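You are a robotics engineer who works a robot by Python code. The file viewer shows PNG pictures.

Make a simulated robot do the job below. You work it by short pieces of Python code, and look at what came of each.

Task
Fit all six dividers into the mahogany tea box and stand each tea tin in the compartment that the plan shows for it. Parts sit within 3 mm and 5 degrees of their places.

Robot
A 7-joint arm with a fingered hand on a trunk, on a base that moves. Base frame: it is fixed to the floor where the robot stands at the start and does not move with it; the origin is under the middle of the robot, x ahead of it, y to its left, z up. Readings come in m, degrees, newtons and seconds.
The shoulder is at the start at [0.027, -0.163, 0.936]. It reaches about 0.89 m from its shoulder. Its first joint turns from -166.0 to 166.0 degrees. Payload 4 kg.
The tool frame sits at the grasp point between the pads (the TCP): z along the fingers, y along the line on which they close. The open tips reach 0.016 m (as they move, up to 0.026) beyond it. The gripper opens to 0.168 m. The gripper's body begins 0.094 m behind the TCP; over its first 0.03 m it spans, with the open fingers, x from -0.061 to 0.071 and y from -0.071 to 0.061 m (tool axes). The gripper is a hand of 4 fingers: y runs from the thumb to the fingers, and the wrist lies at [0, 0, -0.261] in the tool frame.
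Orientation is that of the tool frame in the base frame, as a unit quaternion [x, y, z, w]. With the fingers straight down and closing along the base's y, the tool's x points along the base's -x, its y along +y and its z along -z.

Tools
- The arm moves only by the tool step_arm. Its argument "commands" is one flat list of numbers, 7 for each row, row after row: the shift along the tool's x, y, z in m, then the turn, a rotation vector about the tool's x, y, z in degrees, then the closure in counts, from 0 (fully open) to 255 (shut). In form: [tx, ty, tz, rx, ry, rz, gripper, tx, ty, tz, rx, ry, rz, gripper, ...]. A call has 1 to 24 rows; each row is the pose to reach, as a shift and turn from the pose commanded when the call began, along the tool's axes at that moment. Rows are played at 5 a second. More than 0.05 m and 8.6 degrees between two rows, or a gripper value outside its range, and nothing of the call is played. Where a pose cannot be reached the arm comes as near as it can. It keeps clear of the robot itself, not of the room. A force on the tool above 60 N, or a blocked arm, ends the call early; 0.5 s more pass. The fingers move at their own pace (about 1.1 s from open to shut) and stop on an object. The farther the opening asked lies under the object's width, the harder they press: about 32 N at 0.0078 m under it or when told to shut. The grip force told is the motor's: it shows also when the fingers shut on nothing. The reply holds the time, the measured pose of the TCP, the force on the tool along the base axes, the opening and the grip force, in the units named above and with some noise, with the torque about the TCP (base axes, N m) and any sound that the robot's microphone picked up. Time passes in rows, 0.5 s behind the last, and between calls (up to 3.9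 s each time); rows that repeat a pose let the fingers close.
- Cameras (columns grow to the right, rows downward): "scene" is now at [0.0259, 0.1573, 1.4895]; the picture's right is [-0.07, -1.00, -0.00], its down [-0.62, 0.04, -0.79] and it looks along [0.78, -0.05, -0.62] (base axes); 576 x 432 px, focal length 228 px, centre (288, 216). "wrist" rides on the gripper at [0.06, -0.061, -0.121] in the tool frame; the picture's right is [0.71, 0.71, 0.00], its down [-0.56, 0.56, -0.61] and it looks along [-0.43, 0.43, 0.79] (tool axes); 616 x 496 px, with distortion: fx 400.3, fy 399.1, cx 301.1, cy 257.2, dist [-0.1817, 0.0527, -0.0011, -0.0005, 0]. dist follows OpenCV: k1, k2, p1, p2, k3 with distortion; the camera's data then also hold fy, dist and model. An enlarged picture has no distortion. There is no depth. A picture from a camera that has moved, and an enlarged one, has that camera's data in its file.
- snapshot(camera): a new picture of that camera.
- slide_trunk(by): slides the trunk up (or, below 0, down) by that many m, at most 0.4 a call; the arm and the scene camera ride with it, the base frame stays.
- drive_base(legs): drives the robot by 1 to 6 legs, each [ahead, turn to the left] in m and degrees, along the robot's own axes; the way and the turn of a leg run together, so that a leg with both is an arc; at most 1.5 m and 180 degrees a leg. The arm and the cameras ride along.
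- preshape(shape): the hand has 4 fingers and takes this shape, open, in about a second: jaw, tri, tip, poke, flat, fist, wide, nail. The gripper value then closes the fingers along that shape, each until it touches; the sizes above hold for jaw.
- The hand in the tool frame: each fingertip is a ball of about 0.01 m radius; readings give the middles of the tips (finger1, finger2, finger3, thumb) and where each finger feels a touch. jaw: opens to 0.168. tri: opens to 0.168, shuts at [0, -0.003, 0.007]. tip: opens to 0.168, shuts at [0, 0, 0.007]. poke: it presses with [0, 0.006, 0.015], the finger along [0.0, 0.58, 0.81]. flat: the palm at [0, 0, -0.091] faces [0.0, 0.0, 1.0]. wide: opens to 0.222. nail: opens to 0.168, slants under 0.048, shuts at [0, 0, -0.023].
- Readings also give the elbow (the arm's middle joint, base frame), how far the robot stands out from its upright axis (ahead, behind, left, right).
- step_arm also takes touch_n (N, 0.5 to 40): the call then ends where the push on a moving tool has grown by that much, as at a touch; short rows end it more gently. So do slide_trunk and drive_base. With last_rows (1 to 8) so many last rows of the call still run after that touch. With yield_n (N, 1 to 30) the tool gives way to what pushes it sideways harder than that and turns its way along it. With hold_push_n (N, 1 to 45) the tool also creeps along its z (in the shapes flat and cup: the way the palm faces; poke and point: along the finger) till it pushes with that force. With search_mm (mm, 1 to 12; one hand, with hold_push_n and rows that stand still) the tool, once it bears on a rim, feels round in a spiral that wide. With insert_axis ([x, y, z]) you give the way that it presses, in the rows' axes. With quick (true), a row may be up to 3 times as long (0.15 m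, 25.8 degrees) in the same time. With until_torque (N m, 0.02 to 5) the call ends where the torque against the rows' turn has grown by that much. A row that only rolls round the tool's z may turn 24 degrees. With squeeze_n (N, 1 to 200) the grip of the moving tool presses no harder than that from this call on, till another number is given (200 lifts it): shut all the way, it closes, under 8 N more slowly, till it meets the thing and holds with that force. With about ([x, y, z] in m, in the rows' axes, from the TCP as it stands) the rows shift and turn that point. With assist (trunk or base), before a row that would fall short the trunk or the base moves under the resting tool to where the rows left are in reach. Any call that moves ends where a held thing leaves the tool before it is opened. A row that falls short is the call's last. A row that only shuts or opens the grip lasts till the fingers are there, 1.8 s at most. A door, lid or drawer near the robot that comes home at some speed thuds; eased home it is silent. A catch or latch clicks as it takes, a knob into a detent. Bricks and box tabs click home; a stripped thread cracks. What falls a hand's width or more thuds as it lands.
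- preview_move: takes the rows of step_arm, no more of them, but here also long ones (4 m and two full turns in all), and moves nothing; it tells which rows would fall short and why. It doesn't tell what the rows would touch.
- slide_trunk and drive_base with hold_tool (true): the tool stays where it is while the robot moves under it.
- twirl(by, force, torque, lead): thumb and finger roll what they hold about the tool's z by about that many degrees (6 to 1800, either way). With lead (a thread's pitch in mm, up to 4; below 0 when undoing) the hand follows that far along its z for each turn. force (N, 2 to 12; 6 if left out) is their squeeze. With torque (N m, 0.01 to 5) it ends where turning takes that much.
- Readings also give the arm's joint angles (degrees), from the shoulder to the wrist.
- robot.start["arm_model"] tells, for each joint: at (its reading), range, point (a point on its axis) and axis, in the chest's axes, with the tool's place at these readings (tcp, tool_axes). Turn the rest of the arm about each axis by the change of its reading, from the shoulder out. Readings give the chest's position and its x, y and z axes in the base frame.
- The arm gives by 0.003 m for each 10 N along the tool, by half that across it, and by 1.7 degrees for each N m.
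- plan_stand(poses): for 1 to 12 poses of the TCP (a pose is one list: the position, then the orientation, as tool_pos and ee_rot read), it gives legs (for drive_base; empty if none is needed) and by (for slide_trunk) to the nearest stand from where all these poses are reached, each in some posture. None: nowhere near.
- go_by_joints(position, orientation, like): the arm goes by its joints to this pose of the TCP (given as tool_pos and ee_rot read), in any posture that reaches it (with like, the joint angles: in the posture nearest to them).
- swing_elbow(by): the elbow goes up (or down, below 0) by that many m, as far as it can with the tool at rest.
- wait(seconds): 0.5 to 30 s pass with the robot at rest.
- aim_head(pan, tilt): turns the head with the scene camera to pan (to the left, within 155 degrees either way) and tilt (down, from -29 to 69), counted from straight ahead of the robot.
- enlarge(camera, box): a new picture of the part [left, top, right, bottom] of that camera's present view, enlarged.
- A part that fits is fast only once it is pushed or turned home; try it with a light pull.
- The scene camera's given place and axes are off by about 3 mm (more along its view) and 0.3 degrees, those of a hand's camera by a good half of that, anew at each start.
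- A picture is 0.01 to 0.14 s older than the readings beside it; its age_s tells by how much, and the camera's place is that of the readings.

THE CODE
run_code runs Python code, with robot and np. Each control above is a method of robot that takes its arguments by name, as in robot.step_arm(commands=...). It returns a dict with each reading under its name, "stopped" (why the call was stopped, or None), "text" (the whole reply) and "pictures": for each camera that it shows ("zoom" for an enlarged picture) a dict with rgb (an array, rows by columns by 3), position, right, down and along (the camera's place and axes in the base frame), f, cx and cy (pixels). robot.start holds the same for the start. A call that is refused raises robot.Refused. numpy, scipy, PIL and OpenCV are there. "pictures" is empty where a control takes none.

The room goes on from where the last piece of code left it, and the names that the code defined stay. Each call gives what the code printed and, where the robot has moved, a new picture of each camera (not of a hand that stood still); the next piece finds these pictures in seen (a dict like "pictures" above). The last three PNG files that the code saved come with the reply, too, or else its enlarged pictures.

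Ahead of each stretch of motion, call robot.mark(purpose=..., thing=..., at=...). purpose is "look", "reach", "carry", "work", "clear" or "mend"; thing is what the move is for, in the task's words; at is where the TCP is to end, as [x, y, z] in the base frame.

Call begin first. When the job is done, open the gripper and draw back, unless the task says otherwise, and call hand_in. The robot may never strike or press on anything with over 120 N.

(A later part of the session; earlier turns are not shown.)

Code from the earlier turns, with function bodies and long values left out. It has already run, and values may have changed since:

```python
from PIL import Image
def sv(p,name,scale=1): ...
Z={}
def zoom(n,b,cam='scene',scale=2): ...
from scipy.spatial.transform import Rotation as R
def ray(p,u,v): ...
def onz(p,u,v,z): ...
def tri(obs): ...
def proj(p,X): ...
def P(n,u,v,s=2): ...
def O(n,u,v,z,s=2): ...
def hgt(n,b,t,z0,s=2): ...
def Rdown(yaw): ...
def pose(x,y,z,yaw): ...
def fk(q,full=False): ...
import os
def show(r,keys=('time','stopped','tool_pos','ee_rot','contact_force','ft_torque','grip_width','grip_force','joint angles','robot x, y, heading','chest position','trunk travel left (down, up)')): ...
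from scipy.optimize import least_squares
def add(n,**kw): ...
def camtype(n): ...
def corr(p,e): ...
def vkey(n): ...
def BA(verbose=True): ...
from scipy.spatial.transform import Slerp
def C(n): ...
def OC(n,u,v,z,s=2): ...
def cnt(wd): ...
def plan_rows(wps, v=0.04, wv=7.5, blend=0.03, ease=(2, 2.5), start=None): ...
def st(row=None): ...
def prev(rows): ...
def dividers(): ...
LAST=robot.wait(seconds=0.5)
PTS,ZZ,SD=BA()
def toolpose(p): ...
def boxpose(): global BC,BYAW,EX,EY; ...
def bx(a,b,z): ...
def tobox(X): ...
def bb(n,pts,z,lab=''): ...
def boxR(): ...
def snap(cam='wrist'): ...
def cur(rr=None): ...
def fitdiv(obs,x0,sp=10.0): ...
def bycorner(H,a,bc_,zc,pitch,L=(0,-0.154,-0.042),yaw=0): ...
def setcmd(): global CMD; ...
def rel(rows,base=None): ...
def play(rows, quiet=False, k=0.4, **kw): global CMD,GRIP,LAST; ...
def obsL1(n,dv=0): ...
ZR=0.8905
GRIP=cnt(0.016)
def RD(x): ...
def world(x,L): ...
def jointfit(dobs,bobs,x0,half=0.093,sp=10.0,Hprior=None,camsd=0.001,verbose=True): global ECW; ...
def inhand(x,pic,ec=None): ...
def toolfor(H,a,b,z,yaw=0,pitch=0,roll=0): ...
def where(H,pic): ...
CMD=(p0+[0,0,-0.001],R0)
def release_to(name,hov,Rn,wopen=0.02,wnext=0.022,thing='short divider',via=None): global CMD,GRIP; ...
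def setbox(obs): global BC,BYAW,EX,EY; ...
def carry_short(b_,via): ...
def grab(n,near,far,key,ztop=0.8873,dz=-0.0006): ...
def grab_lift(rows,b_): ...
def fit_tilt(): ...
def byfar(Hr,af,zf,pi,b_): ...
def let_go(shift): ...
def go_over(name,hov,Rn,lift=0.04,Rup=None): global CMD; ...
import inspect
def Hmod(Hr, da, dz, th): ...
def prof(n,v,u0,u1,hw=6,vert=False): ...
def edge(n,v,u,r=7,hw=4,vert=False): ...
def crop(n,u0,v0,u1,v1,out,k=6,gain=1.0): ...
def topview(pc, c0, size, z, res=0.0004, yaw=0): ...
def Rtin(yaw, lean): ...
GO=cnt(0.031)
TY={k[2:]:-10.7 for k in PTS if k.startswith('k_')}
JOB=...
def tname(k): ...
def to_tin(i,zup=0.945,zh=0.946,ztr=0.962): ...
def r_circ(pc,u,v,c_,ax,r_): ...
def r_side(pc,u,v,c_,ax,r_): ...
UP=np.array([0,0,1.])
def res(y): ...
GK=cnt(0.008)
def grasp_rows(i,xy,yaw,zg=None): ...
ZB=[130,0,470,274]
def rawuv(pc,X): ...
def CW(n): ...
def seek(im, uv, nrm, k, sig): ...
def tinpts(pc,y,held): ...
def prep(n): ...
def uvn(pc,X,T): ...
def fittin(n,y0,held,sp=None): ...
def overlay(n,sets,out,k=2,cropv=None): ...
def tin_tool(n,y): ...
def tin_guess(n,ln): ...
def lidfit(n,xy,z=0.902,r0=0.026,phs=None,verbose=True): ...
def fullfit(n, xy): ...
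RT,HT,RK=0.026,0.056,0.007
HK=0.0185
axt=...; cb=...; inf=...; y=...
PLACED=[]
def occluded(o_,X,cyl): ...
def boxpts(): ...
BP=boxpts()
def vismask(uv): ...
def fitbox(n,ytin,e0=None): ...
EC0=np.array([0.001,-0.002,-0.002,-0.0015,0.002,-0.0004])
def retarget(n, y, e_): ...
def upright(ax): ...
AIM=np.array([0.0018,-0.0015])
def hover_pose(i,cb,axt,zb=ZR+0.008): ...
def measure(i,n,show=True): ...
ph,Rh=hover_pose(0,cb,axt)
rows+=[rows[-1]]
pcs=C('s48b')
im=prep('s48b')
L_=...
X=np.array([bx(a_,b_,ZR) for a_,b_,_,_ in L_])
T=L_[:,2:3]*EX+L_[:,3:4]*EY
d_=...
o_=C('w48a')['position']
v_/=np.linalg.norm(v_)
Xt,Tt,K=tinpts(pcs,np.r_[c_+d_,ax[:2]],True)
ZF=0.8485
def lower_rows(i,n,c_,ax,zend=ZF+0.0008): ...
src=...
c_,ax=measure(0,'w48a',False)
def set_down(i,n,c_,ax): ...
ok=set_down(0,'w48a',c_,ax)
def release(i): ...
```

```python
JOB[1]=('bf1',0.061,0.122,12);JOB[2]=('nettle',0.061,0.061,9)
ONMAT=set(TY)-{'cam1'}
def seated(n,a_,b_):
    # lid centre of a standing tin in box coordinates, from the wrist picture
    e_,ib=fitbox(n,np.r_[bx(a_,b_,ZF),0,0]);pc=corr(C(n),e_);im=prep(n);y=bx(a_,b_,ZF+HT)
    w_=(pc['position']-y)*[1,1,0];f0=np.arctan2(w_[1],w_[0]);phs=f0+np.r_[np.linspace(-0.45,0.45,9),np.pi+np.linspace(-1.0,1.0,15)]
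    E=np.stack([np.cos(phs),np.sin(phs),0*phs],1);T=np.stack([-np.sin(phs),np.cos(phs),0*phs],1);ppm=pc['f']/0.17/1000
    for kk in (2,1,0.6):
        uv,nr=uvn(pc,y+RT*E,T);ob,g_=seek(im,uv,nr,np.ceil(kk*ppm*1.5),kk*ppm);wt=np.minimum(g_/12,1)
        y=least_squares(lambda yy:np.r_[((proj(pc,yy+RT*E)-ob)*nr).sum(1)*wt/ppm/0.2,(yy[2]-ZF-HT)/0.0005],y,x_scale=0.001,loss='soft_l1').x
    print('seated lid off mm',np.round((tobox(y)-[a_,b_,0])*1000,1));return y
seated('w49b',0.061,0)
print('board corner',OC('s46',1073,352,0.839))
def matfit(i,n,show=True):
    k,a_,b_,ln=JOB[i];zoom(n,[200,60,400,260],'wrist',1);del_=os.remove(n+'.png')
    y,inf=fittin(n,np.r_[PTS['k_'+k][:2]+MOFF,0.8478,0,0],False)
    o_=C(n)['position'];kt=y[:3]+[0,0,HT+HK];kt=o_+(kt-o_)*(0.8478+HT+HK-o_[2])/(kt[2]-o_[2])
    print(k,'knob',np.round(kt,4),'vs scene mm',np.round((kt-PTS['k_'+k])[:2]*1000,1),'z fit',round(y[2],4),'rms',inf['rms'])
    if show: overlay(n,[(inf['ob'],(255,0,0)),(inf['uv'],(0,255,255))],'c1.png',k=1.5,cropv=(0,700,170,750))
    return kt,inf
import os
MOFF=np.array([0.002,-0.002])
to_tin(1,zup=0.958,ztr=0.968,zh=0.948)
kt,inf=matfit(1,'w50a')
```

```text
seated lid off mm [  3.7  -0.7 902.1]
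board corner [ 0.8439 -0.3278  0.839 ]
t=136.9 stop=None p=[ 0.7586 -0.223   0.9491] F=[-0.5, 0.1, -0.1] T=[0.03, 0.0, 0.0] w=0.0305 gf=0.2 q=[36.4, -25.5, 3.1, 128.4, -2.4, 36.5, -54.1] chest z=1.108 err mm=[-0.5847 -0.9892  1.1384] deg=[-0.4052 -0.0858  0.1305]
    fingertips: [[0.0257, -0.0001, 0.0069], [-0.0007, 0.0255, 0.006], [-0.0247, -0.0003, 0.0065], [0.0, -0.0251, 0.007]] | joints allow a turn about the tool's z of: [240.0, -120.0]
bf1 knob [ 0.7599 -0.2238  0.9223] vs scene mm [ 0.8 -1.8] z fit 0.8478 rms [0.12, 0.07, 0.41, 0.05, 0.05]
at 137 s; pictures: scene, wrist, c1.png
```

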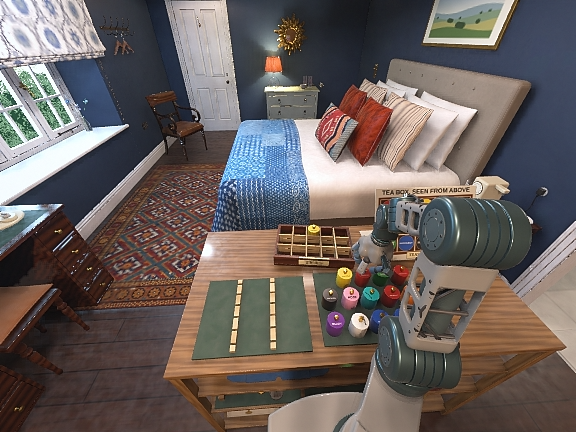

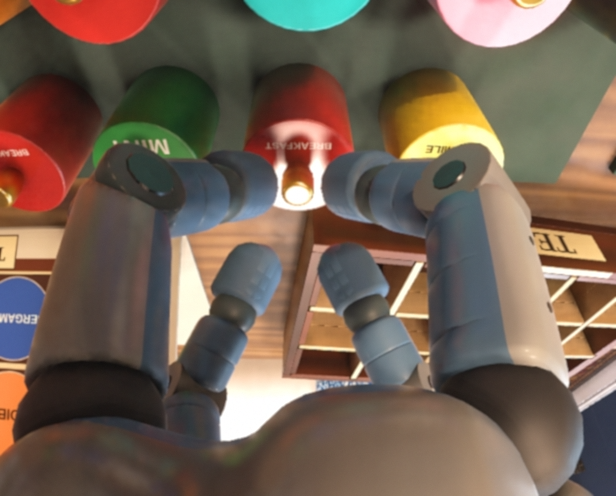

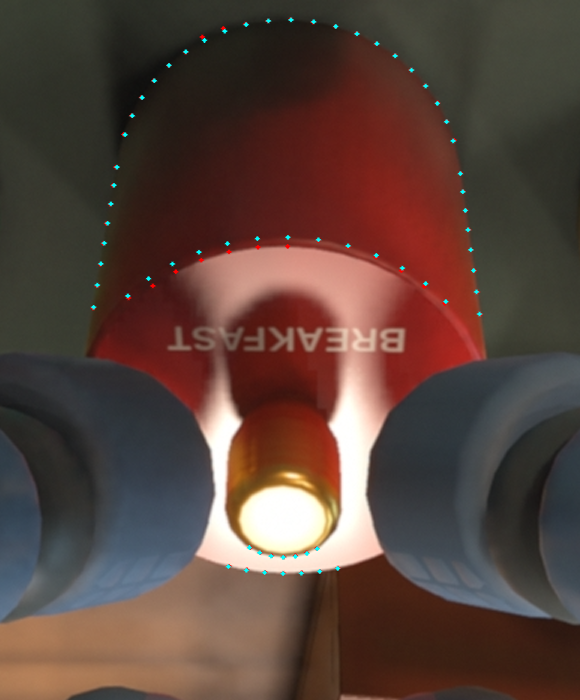

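```python
KT=np.array([-0.0014,0.0012,0.0])
KT0=np.array([-0.0015,0.0014,0.002])
def grip_tin(i,n,kt,dz=0.0,yaw=None):
    global CMD
    k,a_,b_,ln=JOB[i];pt,Rt=toolpose(Z[n]);CMD=(np.r_[pt[:2],CMD[0][2]],CMD[1]);Rg=Rtin(TY[k] if yaw is None else yaw,ln)
    tg=np.r_[kt[:2]-Rg.apply(KT)[:2],0.9207+0.0175*np.sin(np.radians(ln))+dz]
    rows=plan_rows([(tg+[0,0,0.015],Rg,GO),(tg,Rg,GO)],v=0.014,blend=0.005,start=CMD)
    rows+=[(tg,Rg,cnt(0.021)),(tg,Rg,cnt(0.014)),(tg,Rg,GK),(tg,Rg,GK)]
    robot.mark(purpose='reach',thing=tname(k),at=list(tg))
    play(rows,quiet=True);tc=LAST.get('touch');ft=np.array(LAST['fingertips'])
    print('grip: F',LAST['contact_force'],'w',LAST['grip_width'],'r',np.round(np.linalg.norm(ft[:,:2],axis=1)*1000,1),'touch z',None if tc is None else [None if t_ is None else round(t_[2]*1000,1) for t_ in tc],'err',np.round((cur()[0]-tg)*1000,1),LAST['stopped'])
    return tc is not None and sum(t_ is not None for t_ in tc)>=3 and not LAST['stopped']
def clear_ok(cs,k):
    obs=[(PTS['k_'+q_][:2],0.902,0.921) for q_ in ONMAT if q_!=k]+[(bx(a_,b_,0)[:2],0.9055,0.924) for a_,b_ in PLACED]
    cs=np.concatenate([np.linspace(cs[j],cs[j+1],8) for j in range(len(cs)-1)])
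    for xy,zl,zk in obs:
        d_=np.linalg.norm(cs[:,:2]-xy,axis=1)
        if ((d_<0.0585)&(cs[:,2]<zl+0.005)).any() or ((d_<0.042)&(cs[:,2]<zk+0.006)).any(): return False
    ab=np.array([tobox(c1) for c1 in cs]);near=(np.abs(ab[:,0])<0.135)&(np.abs(ab[:,1])<0.196)
    return not (near&(cs[:,2]<ZR+0.005)).any()
AIM=np.array([0.003,-0.0018])
def carry_tin(i,n,go=True):
    k,a_,b_,ln=JOB[i];zoom(n,ZB,'wrist',1);os.remove(n+'.png')
    y,inf=fittin(n,tin_guess(n,ln),True);cb,axt=tin_tool(n,y);kn=cb+axt*(HT+HK)
    print('in hand: knob',np.round(kn*1000,1),'bottom',np.round(cb*1000,1),'tilt',np.round(np.degrees(y[3:]),1),inf['rms'])
    if max(inf['rms'][:2])>0.45 or np.abs(np.degrees(y[3:])).max()>4:
        axt=Rtin(0,ln).inv().apply(UP);cb=KT0-axt*(HT+HK);print('nominal used')
    ph,Rh=hover_pose(i,cb,axt,ZR+0.009);p0,R0=CMD;sl=Slerp([0,1],R.concatenate([R0,Rh]));dzb=ph[2]-(ZR+0.009)
    for zb,fr in [(0.904,0.03),(0.904,0.06),(0.916,0.03),(0.916,0.06),(0.935,0.03),(0.935,0.06),(0.942,0.06)]:
        zt=zb+dzb;pre=ph-fr*EX;d=np.r_[(pre-p0)[:2],0];dl=np.linalg.norm(d);u_=d/dl
        for hi in ([False] if zb<0.91 else [False,True]):
            wps=[(p0+[0,0,0.008],R0,GK,0.012),(np.r_[p0[:2],zt-0.012],R0,GK,0.032),(np.r_[(p0+u_*0.02)[:2],zt],sl(0.03),GK,0.03)]
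            if hi: wps+=[(np.r_[(pre-u_*0.04)[:2],zt],sl(0.85),GK)]
            wps+=[(pre+[0,0,0.005],Rh,GK),(ph,Rh,GK,0.02)]
            rows=plan_rows(wps,v=0.04,wv=8,blend=0.012,start=CMD);rows+=[rows[-1]]
            if clear_ok(np.array([p0+R0.apply(cb)]+[p_+R_.apply(cb) for p_,R_,_ in rows]),k) and len(rows)<=24:
                t_=robot.preview_move(commands=rel(rows))['text']
                if 'every row' in t_:
                    print('carry',zb,fr,hi,len(rows),'rows')
                    if go:
                        robot.mark(purpose='carry',thing=tname(k),at=list(ph-[0,0,0.05]));play(rows,quiet=True);ONMAT.discard(k);print(LAST['stopped'],LAST['contact_force'],LAST['joint angles'])
                    return True
                print(zb,fr,hi,t_[:200])
    print('no path');return False
zoom('s50',[296,218,332,245],'scene',1);yl=lidfit('s50',bx(0.061,0,0)[:2],ZF+HT);print(tobox(np.r_[yl[:2],0])*1000)
if grip_tin(1,'w50a',kt) and carry_tin(1,'w50b'): c_,ax=measure(1,'w50c');os.remove('w50c.png')
```

```text
s50 [1031.9592 -122.1725   25.8596] rms px 0.45680909915919043
[63.5571 -0.4394  0.    ]
grip: F [0.4, -0.2, 1.3] w 0.0148 r [14.8 14.3 12.1 14. ] touch z [7.3, 3.6, 5.6, 7.2] err [1.  0.  0.5] None
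in hand: knob [-1.4  2.5  3.6] bottom [10.  -8.3 76.4] tilt [ 0.3 -0.2] [0.07, 0.11, 0.31, 0.24]
carry 0.916 0.03 False 15 rows
None [0.9, -0.4, -0.7] [-5.7, -8.4, 57.4, 37.1, 16.4, 73.6, -39.9]
bf1 bottom off a,b,z mm [  2.8   1.3 899.1] tilt a,b deg [-3.   0.3] rms [0.16, 0.26, 0.25, 0.35] 0.14 (28, 33) e [ 2.2 -2.3 -2.9 -0.2  3.4 -0.6] knob [-1.2  3.   3.5] bottom [ 7.1 -5.7 77. ] raw [  6.5  -1.5 899. ]
at 142 s; pictures: scene, wrist, s50.png, c1.png
```

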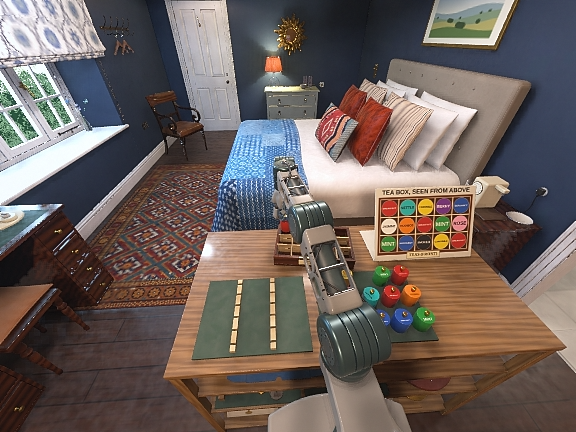

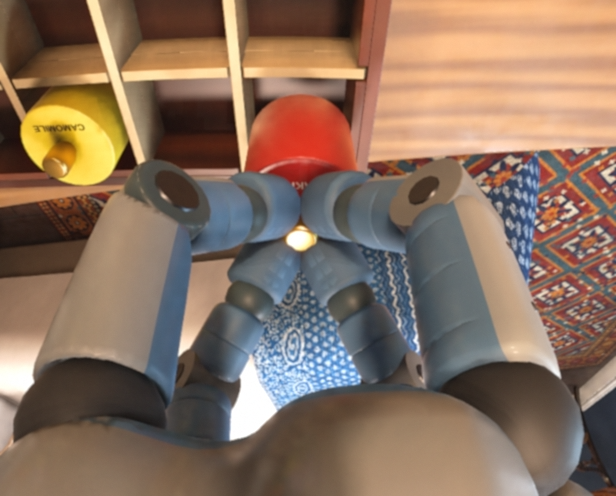

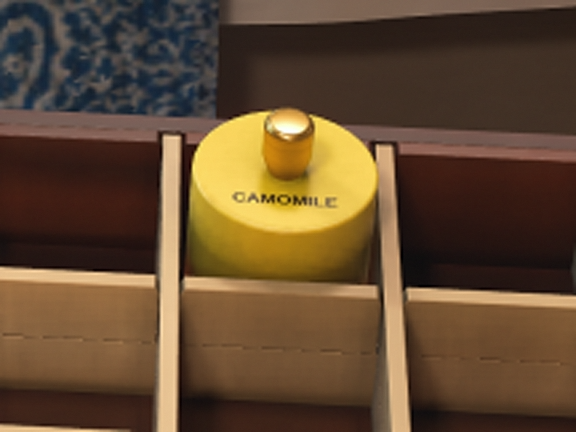

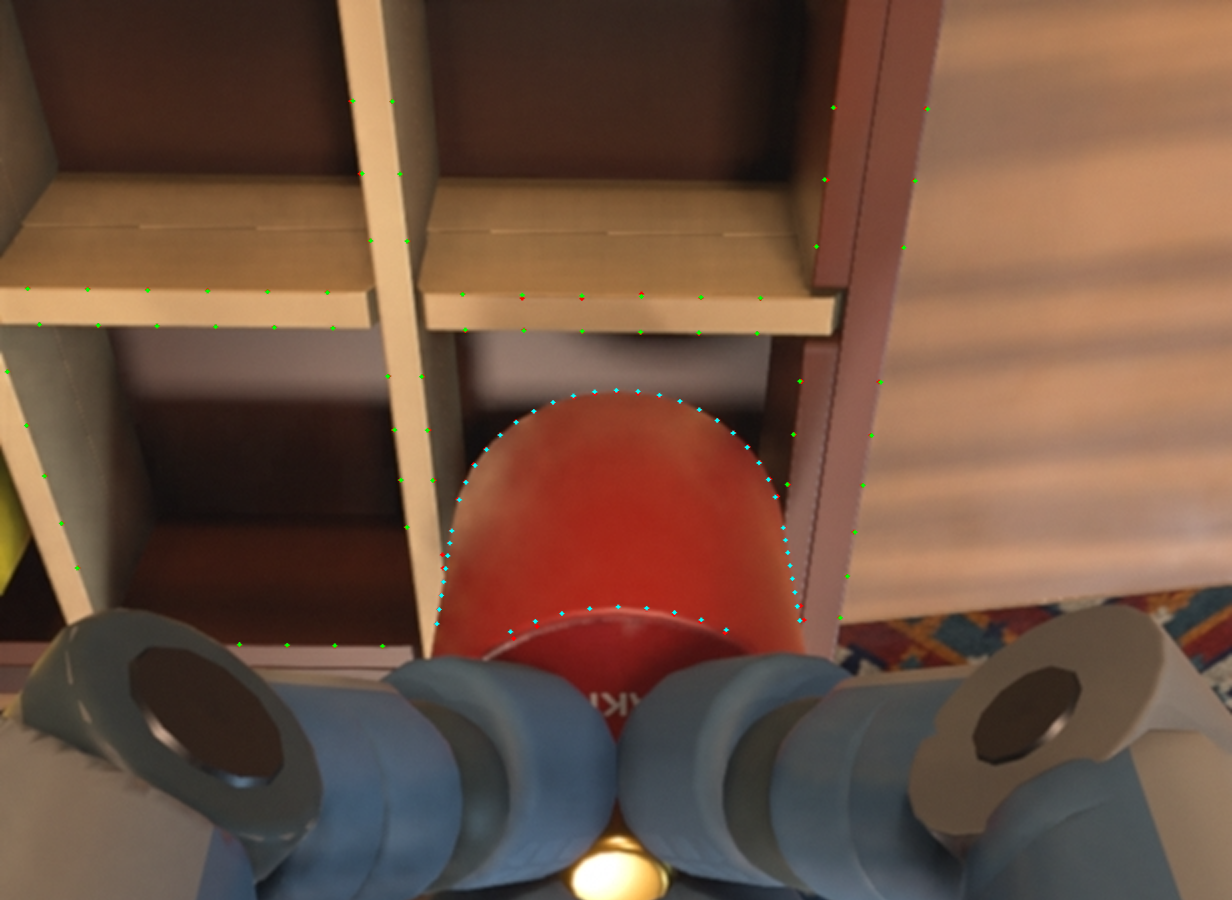

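```python
src=inspect.getsource(lower_rows).replace("c_=c_+np.r_[-0.00035*EX[:2],0.0009]","c_=c_+[0,0,0.0005]");exec(src);lower_src=src
def set_down(i,n,c_,ax):
    k,a_,b_,ln=JOB[i];rows=lower_rows(i,n,c_,ax)
    t_=robot.preview_move(commands=rel(rows))['text']
    if 'every row' not in t_: print(t_);return False
    robot.mark(purpose='carry',thing=tname(k),at=list(rows[-1][0]))
    play(rows,touch_n=4,quiet=True);err=cur()[0]-rows[-1][0]
    print('lowered: stop',LAST['stopped'],'F',LAST['contact_force'],'T',LAST['ft_torque'],'err mm',np.round(err*1000,1))
    return err[2]<0.003
def check_in(i,n):
    k,a_,b_,ln=JOB[i];zoom(n,ZB,'wrist',1);os.remove(n+'.png')
    pc=CW(n);im=prep(n);pt,Rt=toolpose(Z[n]);cb,axt=CBN;ax=Rt.apply(axt);y=np.r_[pt+Rt.apply(cb),ax[:2]/ax[2]]
    X,T,K=tinpts(pc,y,True);sel=(K==2)|(K==4);uv,nr=uvn(pc,X[sel],T[sel]);ob,g_=seek(im,uv,nr,10,6);d_=((ob-uv)*nr).sum(1)/(pc['f']/0.15/1000)
    e_,ib=fitbox(n,y);c_,ax=retarget(n,y,e_);off=(tobox(c_)-[a_,b_,ZF])*1000
    print('in cell: bottom off',np.round(off,1),'tilt',np.round(np.degrees([ax@EX,ax@EY]),1),'lid/knob shift mm',round(np.median(d_[K[sel]==2]),1),round(np.median(d_[K[sel]==4]),1),'box rms',ib['rms'],ib['n'])
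    return abs(off[2])<4.5 and abs(np.median(d_[K[sel]==2]))<1.5
ok=set_down(1,'w50c',c_,ax) and check_in(1,'w51a')
zoom('w51b',ZB,'wrist',1)
```

```text
would fall short: row 2, 3 (row 2: the arm can't take that pose from this posture; short by 0.004 m and 1.0 degrees; another posture of the arm reaches the last pose; with assist the robot looks for a place from which the rows are in reach)
fingertips at the last pose, as now bent (base frame): [[1.061, 0.003, 0.92], [1.079, -0.003, 0.924], [1.073, -0.021, 0.923], [1.055, -0.016, 0.92]]
at 142 s; pictures: scene, wrist, w51b.png
```

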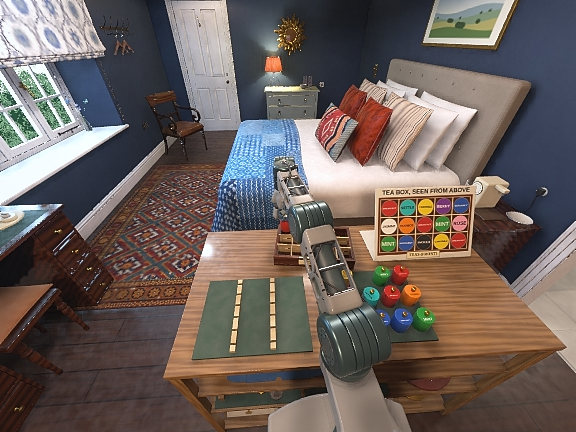

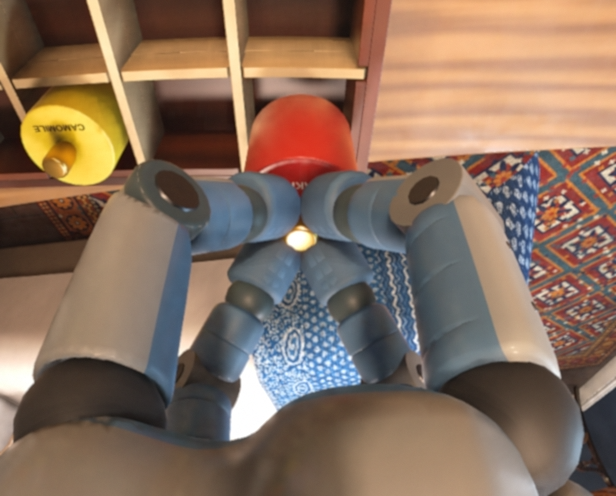

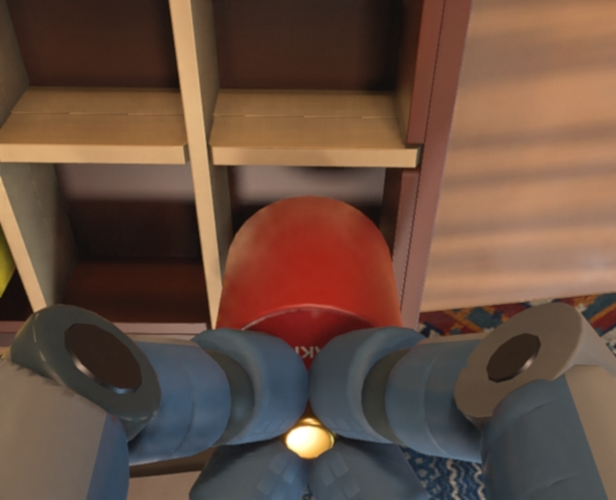

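```python
def lower_rows(i,n,c_,ax,zend=ZF+0.0008,t0=0,t1=0):
    k,a_,b_,ln=JOB[i];c_=c_+[0,0,0.0005];lev=LEV;p0,R0=CMD;rows=[]
    z0=c_[2];z1=min(z0-0.001,max(ZR+0.0045,z0-0.0035));z2=ZR+0.0012
    zs=[z1,z2]+list(np.linspace(z2,zend,int(np.ceil((z2-zend)/0.0049))+1)[1:])
    for z_ in zs:
        f_=np.clip((ZR-z_)/(ZR-zend),0,1);tl=np.radians(t0+(t1-t0)*f_);Ru=R.from_rotvec(-EY*tl)*upright(ax)
        rows.append((p0+(bx(a_+0.35*tl*max(ZR-z_,0),b_,z_+0.013*tl*f_)-c_)+lev-Ru.apply(lev),Ru*R0,GK))
    return rows
def set_down(i,n,c_,ax,t0=0,t1=0):
    k,a_,b_,ln=JOB[i];rows=lower_rows(i,n,c_,ax,t0=t0,t1=t1)
    t_=robot.preview_move(commands=rel(rows))['text']
    if 'every row' not in t_: print(t_);return False
    robot.mark(purpose='carry',thing=tname(k),at=list(rows[-1][0]))
    play(rows,touch_n=4,quiet=True);err=cur()[0]-rows[-1][0]
    print('lowered: stop',LAST['stopped'],'F',LAST['contact_force'],'T',LAST['ft_torque'],'err mm',np.round(err*1000,1),'q4',LAST['joint angles'][3])
    return err[2]<0.003
c_,ax=measure(1,'w51c',False);os.remove('w51c.png')
ok=set_down(1,'w51c',c_,ax,2.6,1.6) and check_in(1,'w51a')
zoom('w51b',ZB,'wrist',1)
```

```text
bf1 bottom off a,b,z mm [  2.8   1.3 899.2] tilt a,b deg [-3.   0.2] rms [0.16, 0.26, 0.23, 0.34] 0.14 (28, 33) e [ 2.2 -2.3 -2.9 -0.2  3.3 -0.4] knob [-1.2  2.9  3.5] bottom [ 7.1 -5.6 77. ] raw [  6.5  -1.5 899. ]
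lowered: stop None F [0.4, 0.5, 2.0] T [0.0, 0.02, -0.03] err mm [-0.1  0.5  1. ] q4 41.3
in cell: bottom off [0.7 0.2 1.8] tilt [-1.5 -0.1] lid/knob shift mm -0.2 -0.3 box rms 0.24 (21, 28)
at 145 s; pictures: scene, wrist, w51b.png
```

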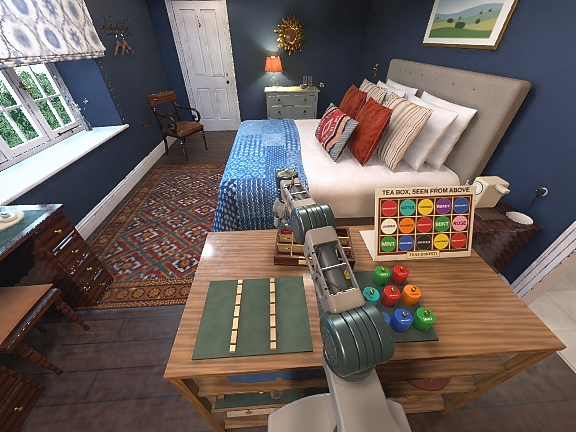

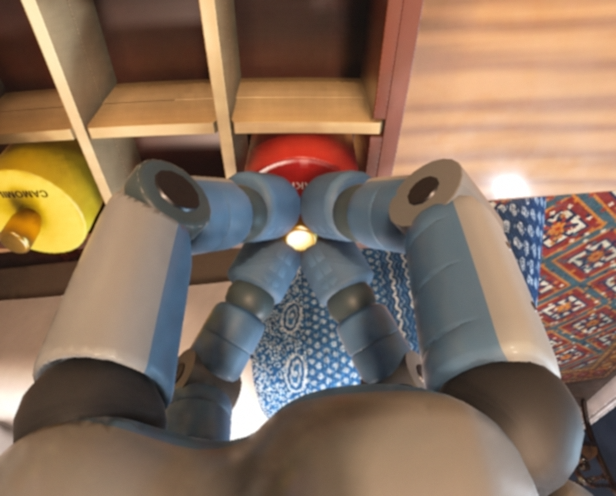

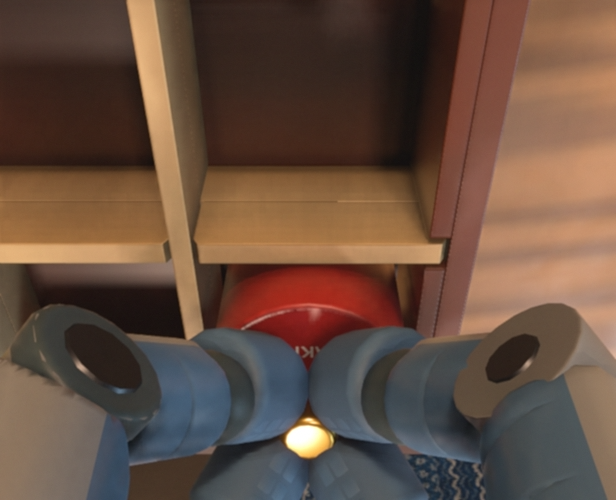

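```python
JOB[2]=('nettle',0.061,0.061,9.5)
def release_and_go(i,zup=0.956,ztr=0.966,zh=0.947):
    # let go of tin i-1, go over tin i
    global GRIP
    kp,ap,bp,_=JOB[i-1];p0,R0=CMD;k,a_,b_,ln=JOB[i];Rn=Rtin(TY[k],ln);hov=np.r_[PTS['k_'+k][:2]-Rn.apply(KT)[:2]+MOFF*0.5,zh]
    up=-R0.apply([0,0,1]);op=[(p0,R0,GO),(p0+0.001*up,R0,GO),(p0+0.004*up,R0,GO)];p1=op[-1][0];p2=p1+up*(zup-p1[2])/up[2]
    d=np.r_[hov[:2]-p2[:2],0];sl=Slerp([0,1],R.concatenate([R0,Rn]));g0=GRIP;GRIP=GO
    wps=[(p2,R0,GO,0.018),(np.r_[(p2+0.15*d)[:2],ztr],sl(0.12),GO),(np.r_[(p2+0.92*d)[:2],ztr],sl(0.95),GO),(hov,Rn,GO,0.02)]
    rows=plan_rows(wps,start=(p1,R0),v=0.044,wv=8.0,blend=0.015);rows+=[rows[-1]];GRIP=g0
    parts=[op+rows] if len(op+rows)<=24 else [op,rows]
    t_=robot.preview_move(commands=rel(parts[-1]))['text']
    if 'every row' not in t_: print(t_);return False
    if len(parts)==2: robot.mark(purpose='clear',thing=tname(kp),at=list(p2));play(op,quiet=True)
    robot.mark(purpose='reach',thing=tname(k),at=list(np.r_[hov[:2],0.922]))
    play(parts[-1],quiet=True);PLACED.append((ap,bp))
    print('t',LAST['time'],LAST['stopped'],LAST['contact_force'],LAST['grip_width'],[l for l in LAST['text'].split('\n') if 'sound' in l or 'left' in l and 'trunk' not in l]);return not LAST['stopped']
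def label_yaw(n,kt,yaw,out='c2.png'):
    Image.fromarray(topview(C(n),kt[:2],(0.06,0.06),0.9038,0.00015,yaw)).save(out)
if release_and_go(2):
    kt,inf=matfit(2,'w52a');label_yaw('w52a',kt,TY['nettle'])
zoom('s52',[276,216,336,261],'scene',1)
```

```text
t 149.7 None [1.0, 0.5, -0.1] 0.0306 []
nettle knob [ 0.6745 -0.2084  0.9223] vs scene mm [ 0.4 -5.3] z fit 0.8483 rms [0.27, 0.07, 0.13, 0.04, 0.05]
at 150 s; pictures: scene, wrist, c1.png, c2.png, s52.png
```

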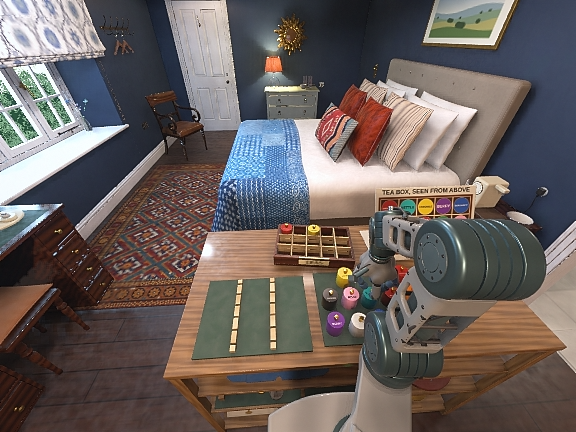

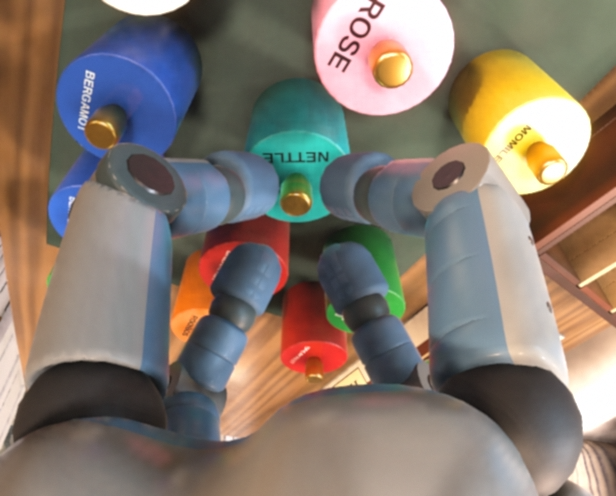

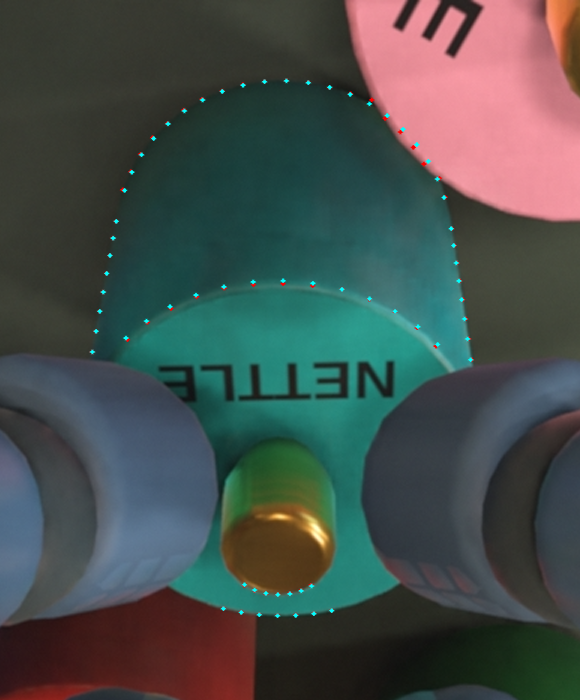

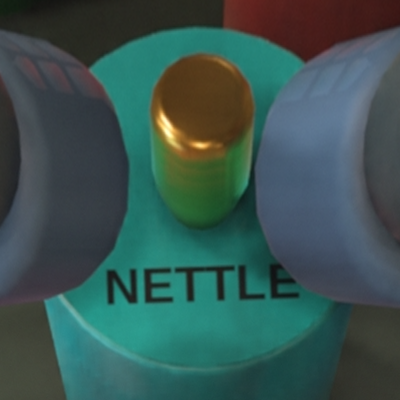

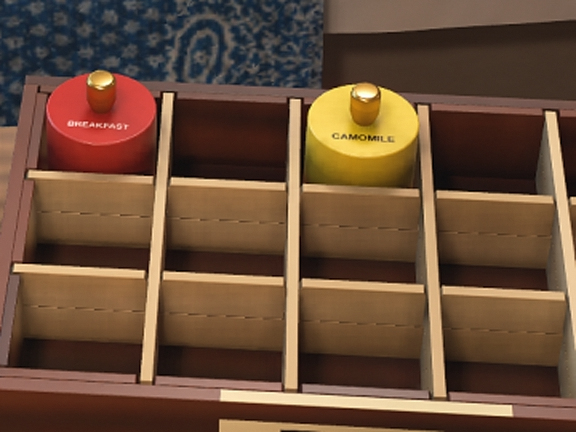

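```python
TY['nettle']=-72
MINL={0.122:9.7,0.061:6.0,0:3.7,-0.061:2.0,-0.122:2.0}
def measure(i,n,show=True):
    global LEV,LASTE,CBN,GOOD
    k,a_,b_,ln=JOB[i];zoom(n,ZB,'wrist',1);os.remove(n+'.png')
    y,inf=fittin(n,tin_guess(n,ln),True);e_,ib=fitbox(n,y);c_,ax=retarget(n,y,e_);cb,axt=tin_tool(n,y)
    LEV=y[:3]-toolpose(Z[n])[0];LASTE=e_;CBN=(cb,axt);off=(tobox(c_)-[a_,b_,0])*1000
    GOOD=inf['rms'][0]<0.3 and inf['rms'][1]<0.45 and ib['rms']<0.35 and min(ib['n'])>=10 and np.abs(off[:2]).max()<7 and 893.5<off[2]<904 and np.abs(e_[:3]-EC0[:3]).max()<0.003
    print(k,'GOOD' if GOOD else 'CHECK','off',np.round(off,1),'tilt',np.round(np.degrees([ax@EX,ax@EY]),1),'rms',inf['rms'],ib['rms'],ib['n'],'e',np.round(e_*1000,1),'knob',np.round((cb+axt*(HT+HK))*1000,1),'raw',np.round((tobox(y[:3])-[a_,b_,0])*1000,1))
    if show: overlay(n,[(inf['ob'],(255,0,0)),(inf['uv'],(0,255,255)),(ib['ob'],(255,0,0)),(ib['uv'],(0,255,0))],'c3.png',k=1.5,cropv=(0,700,0,924))
    return c_,ax
EC0=np.array([0.0016,-0.0027,-0.002,-0.0007,0.002,-0.0006])
def put(i,n,c_,ax):
    k,a_,b_,ln=JOB[i];t0=0
    if a_>0:
        lean_up=np.degrees((upright(ax)*toolpose(Z[n])[1]).apply([0,0,1])@EX);t0=float(np.clip(MINL[b_]+1.8-lean_up,0,3));print('lean if upright',round(lean_up,1),'t0',round(t0,1))
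    return set_down(i,n,c_,ax,t0,max(t0-1,0)) and check_in(i,n+'i')
def do_tin(i,n,kt):
    if not(grip_tin(i,n,kt) and carry_tin(i,n+'g')): return False
    global c_,ax
    c_,ax=measure(i,n+'h')
    return GOOD and put(i,n+'h',c_,ax)
ok=do_tin(2,'w52a',kt);print(ok)
```

```text
grip: F [0.9, -0.2, 0.4] w 0.0247 r [15.  13.3 14.8 16.3] touch z [3.7, 2.5, 1.8, 5.6] err [1.  0.8 0.3] None
in hand: knob [-2.3  2.   3.8] bottom [ 7.2 -7.5 77.1] tilt [ 0.2 -0.9] [0.25, 0.19, 0.13, 0.31]
carry 0.935 0.03 True 17 rows
None [0.5, 0.7, -0.2] [1.9, -11.0, 53.3, 44.1, 10.7, 72.5, -38.8]
nettle GOOD off [  2.7  -0.1 899. ] tilt [-3.2 -0.2] rms [0.17, 0.12, 0.19, 0.33] 0.13 (28, 23) e [ 1.6 -3.7 -2.   0.9  1.9 -1.5] knob [-1.5  0.9  3.2] raw [  6.8  -2.  900.5]
lean if upright 7.2 t0 0.6
lowered: stop None F [-0.3, -0.4, -1.1] T [0.01, 0.0, 0.0] err mm [ 0.6  0.8 -0.8] q4 38.9
in cell: bottom off [1.1 0.9 0.6] tilt [-0.3  0.1] lid/knob shift mm -0.3 -0.3 box rms 0.12 (22, 22)
True
at 158 s; pictures: scene, wrist, c3.png
```

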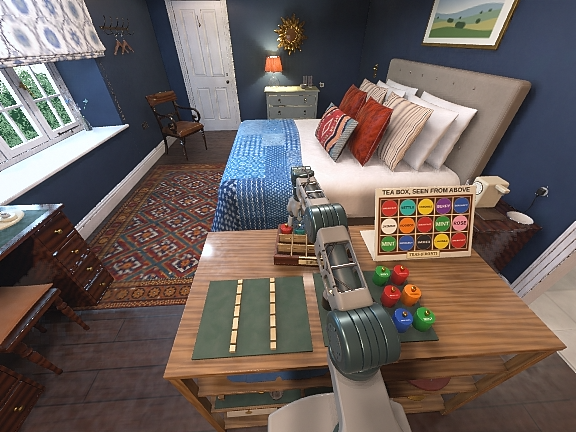

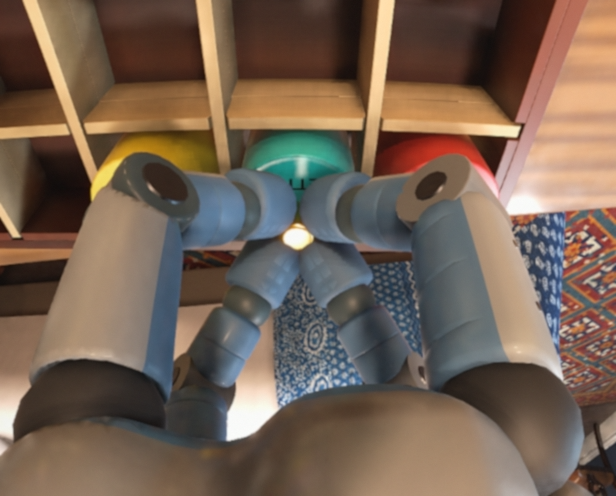

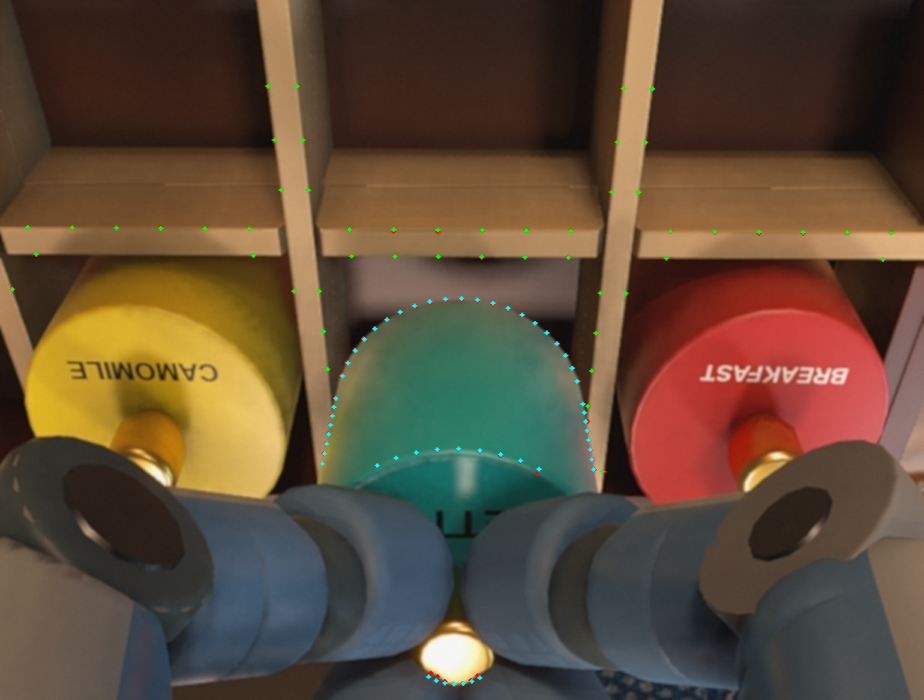

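```python
print(LAST['grip_width'],LAST['fingertips'])
GO=cnt(0.034)
def hover_pose(i,cb,axt,zb=ZR+0.008):
    k,a_,b_,ln=JOB[i];Rt=Rtin(BYAW,ln);Rt=upright(Rt.apply(axt))*Rt
    return bx(a_+0.0037-0.0003*ln,b_-0.0021,zb)-Rt.apply(cb),Rt
def nexttin(i):
    global kt,inf
    n='w%d'%(100+i)
    if LAST['grip_width']>0.0255: print('wide reading',LAST['grip_width']);return False
    if not release_and_go(i): return False
    zoom('s%d'%(100+i),[272,212,362,279],'scene',1);os.remove('s%d.png'%(100+i))
    kt,inf=matfit(i,n);label_yaw(n,kt,TY[JOB[i][0]])
    if max(inf['rms'][0],inf['rms'][1],inf['rms'][3],inf['rms'][4])>0.35 or np.linalg.norm((kt-PTS['k_'+JOB[i][0]])[:2])>0.007: print('check the fit');return False
    return do_tin(i,n,kt)
ok=nexttin(3);print(ok)
```

```text
0.0243 [[0.0141, 0.0001, 0.0033], [-0.0006, 0.0118, 0.0034], [-0.0133, 0.0003, 0.0029], [-0.0005, -0.0163, 0.0037]]
t 163.0 None [0.1, -0.9, -0.6] 0.0336 []
berry knob [ 0.6209 -0.0535  0.9223] vs scene mm [ 2.2 -1. ] z fit 0.8481 rms [0.07, 0.07, 0.2, 0.06, 0.2]
grip: F [-1.6, -0.9, 4.4] w 0.0176 r [26.5 14.2 12.8 14. ] touch z [16.8, 5.0, 5.2, 8.6] err [-0.2  0.   0.7] None
in hand: knob [-2.   2.9  2.8] bottom [ 2.9 -2.9 76.9] tilt [0.3 0.3] [0.09, 0.12, 0.23, 0.11]
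carry 0.935 0.03 True 17 rows
None [0.4, -0.3, -1.6] [19.5, -18.5, 58.0, 35.3, 0.1, 81.1, -38.4]
berry GOOD off [  0.8   2.9 900.3] tilt [-0.9 -1.6] rms [0.15, 0.26, 0.15, 0.18] 0.1 (32, 32) e [ 1.8 -2.2 -2.  -1.4  1.6  0.2] knob [-0.5  2.7  1.3] raw [  3.6   0.8 900.2]
lean if upright 4.8 t0 0.0
lowered: stop None F [-0.5, 1.2, 0.6] T [0.0, 0.01, 0.02] err mm [ 1.  -0.   0.4] q4 37.9
in cell: bottom off [0.  0.4 1. ] tilt [-0.2  0.1] lid/knob shift mm -1.2 -0.2 box rms 0.14 (27, 27)
True
at 172 s; pictures: scene, wrist, c1.png, c2.png, c3.png
```

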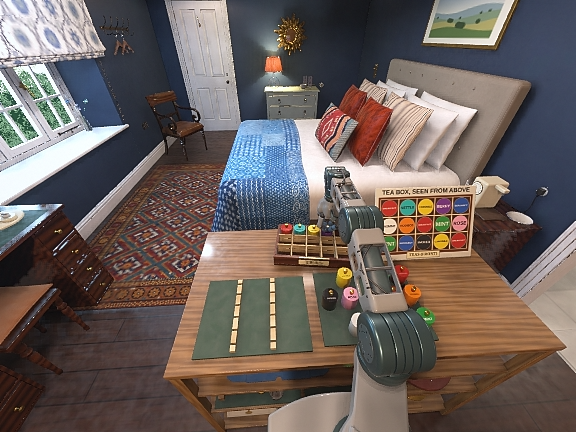

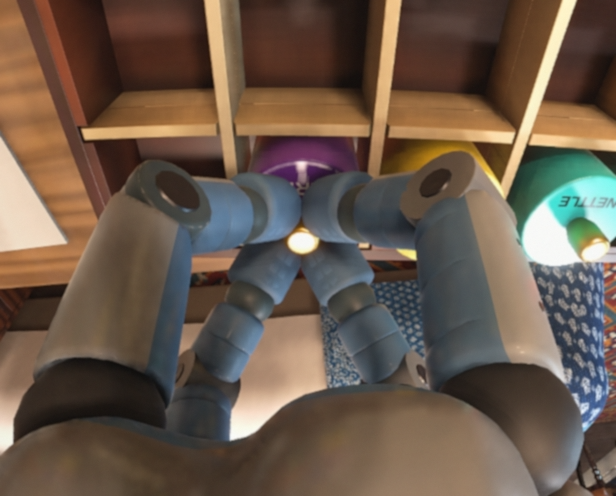

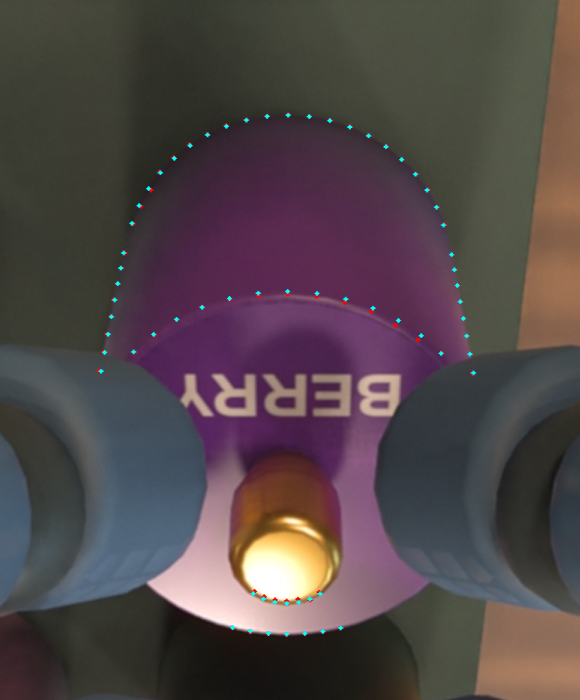

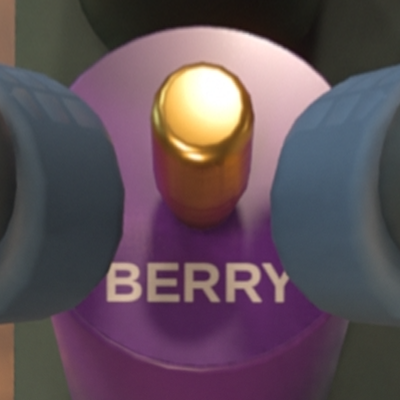

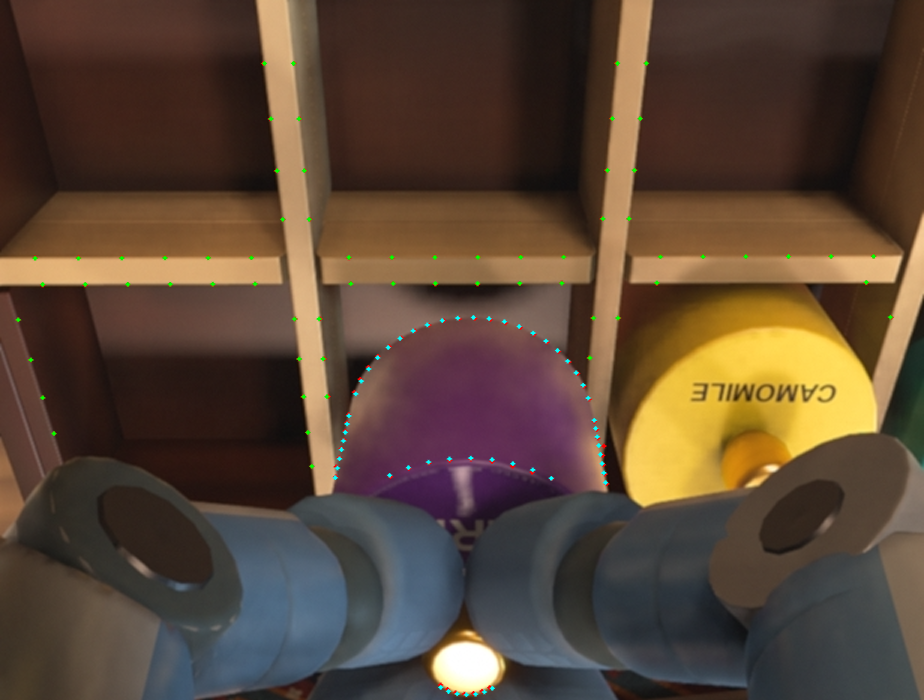

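```python
src=inspect.getsource(grip_tin).replace('0.9207+','0.9217+');exec(src);grip_src=src
ok=nexttin(4);print(ok)
```

```text
t 176.3 None [0.4, -0.1, -0.1] 0.0347 []
berg1 knob [ 0.5949 -0.1919  0.9223] vs scene mm [ 2.7 -1.8] z fit 0.8486 rms [0.07, 0.05, 0.19, 0.09, 0.07]
grip: F [-1.0, 1.3, 1.8] w 0.0189 r [26.2 13.6 13.3 14.1] touch z [16.8, 4.0, 5.2, 5.8] err [0.1 0.2 0.3] None
in hand: knob [-1.3  2.6  2.4] bottom [ 3.7 -2.7 76.5] tilt [-0.2 -0.1] [0.07, 0.09, 0.06, 0.18]
carry 0.916 0.03 False 16 rows
None [-0.2, 0.9, -0.9] [24.9, -18.9, 59.0, 32.9, -0.9, 82.4, -42.3]
berg1 GOOD off [  2.2   3.3 899.4] tilt [-2.6 -0.1] rms [0.17, 0.19, 0.16, 0.18] 0.12 (20, 28) e [ 1.5 -2.2 -1.9 -1.7  2.3 -1.2] knob [2.2 2.5 1.7] raw [  4.8   1.5 899.4]
lean if upright 3.0 t0 0.8
lowered: stop None F [-0.4, 0.5, 0.6] T [-0.02, 0.02, -0.01] err mm [ 0.8 -0.7 -0.4] q4 32.5
in cell: bottom off [-1.1 -0.1  0.4] tilt [-0.1  0.1] lid/knob shift mm -0.3 -0.2 box rms 0.11 (17, 26)
True
at 185 s; pictures: scene, wrist, c1.png, c2.png, c3.png
```

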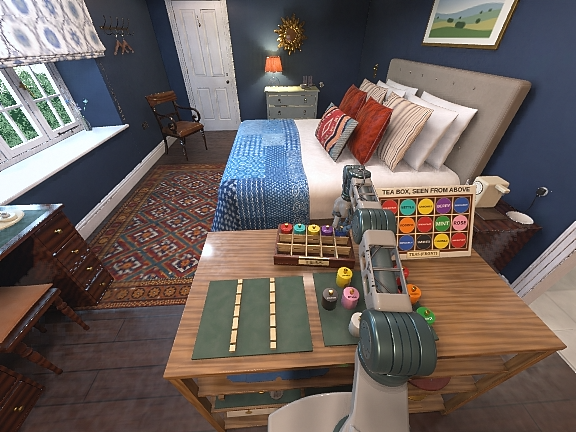

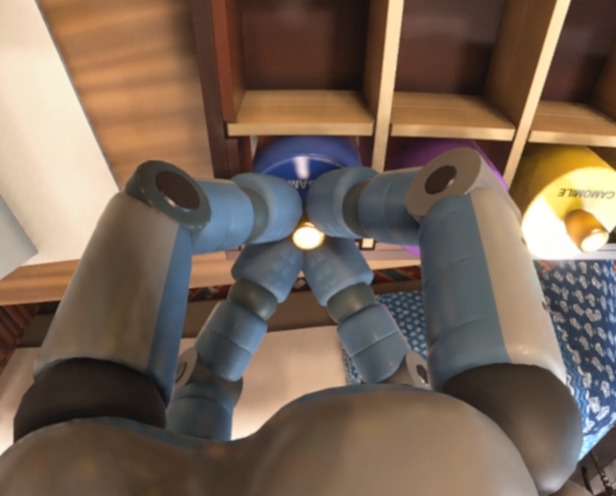

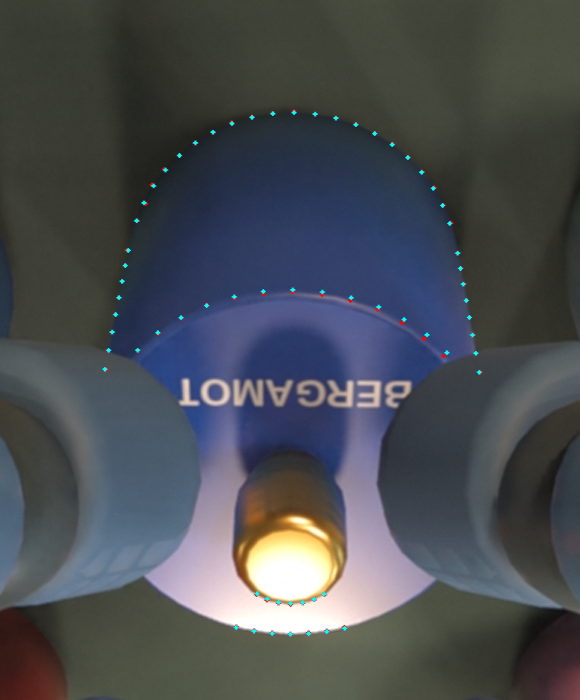

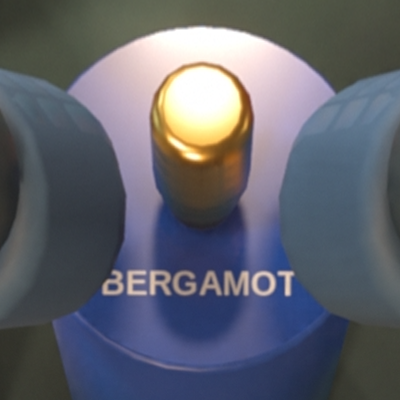

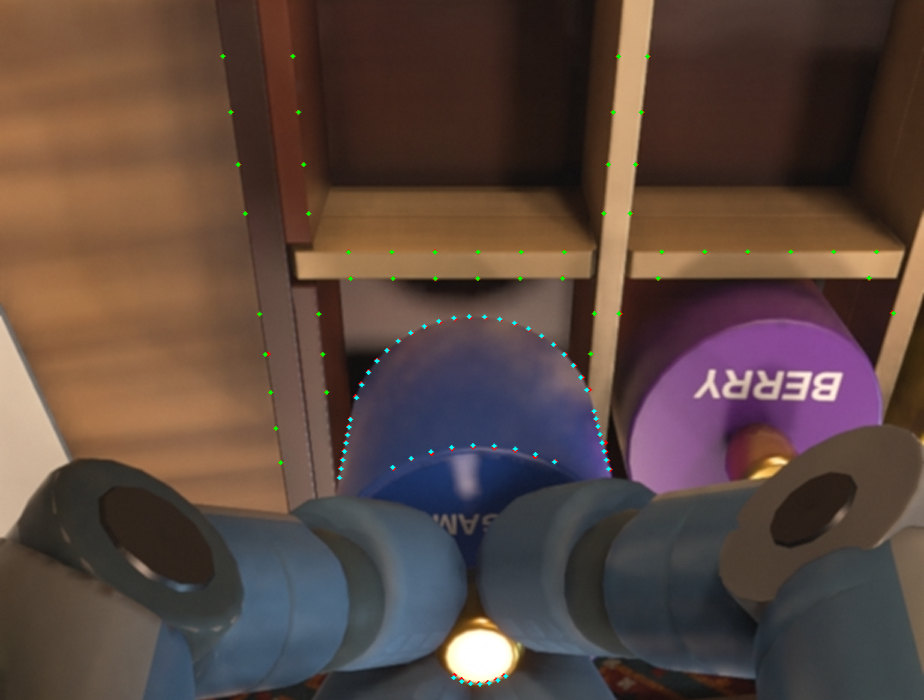

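```python
src=grip_src.replace('0.9217+','0.9232+');exec(src);grip_src=src
JOB[5]=('jasmine',0,0.122,0)
if release_and_go(5):
    kt,inf=matfit(5,'w105');label_yaw('w105',kt,TY['jasmine'])
zoom('s105',[272,212,362,279],'scene',2)
```

```text
t 190.1 None [-0.1, -0.4, 0.0] 0.0355 []
jasmine knob [ 0.598  -0.1196  0.9223] vs scene mm [0.1 2.2] z fit 0.849 rms [0.1, 0.06, 0.11, 0.04, 0.03]
at 190 s; pictures: scene, wrist, c1.png, c2.png, s105.png
```

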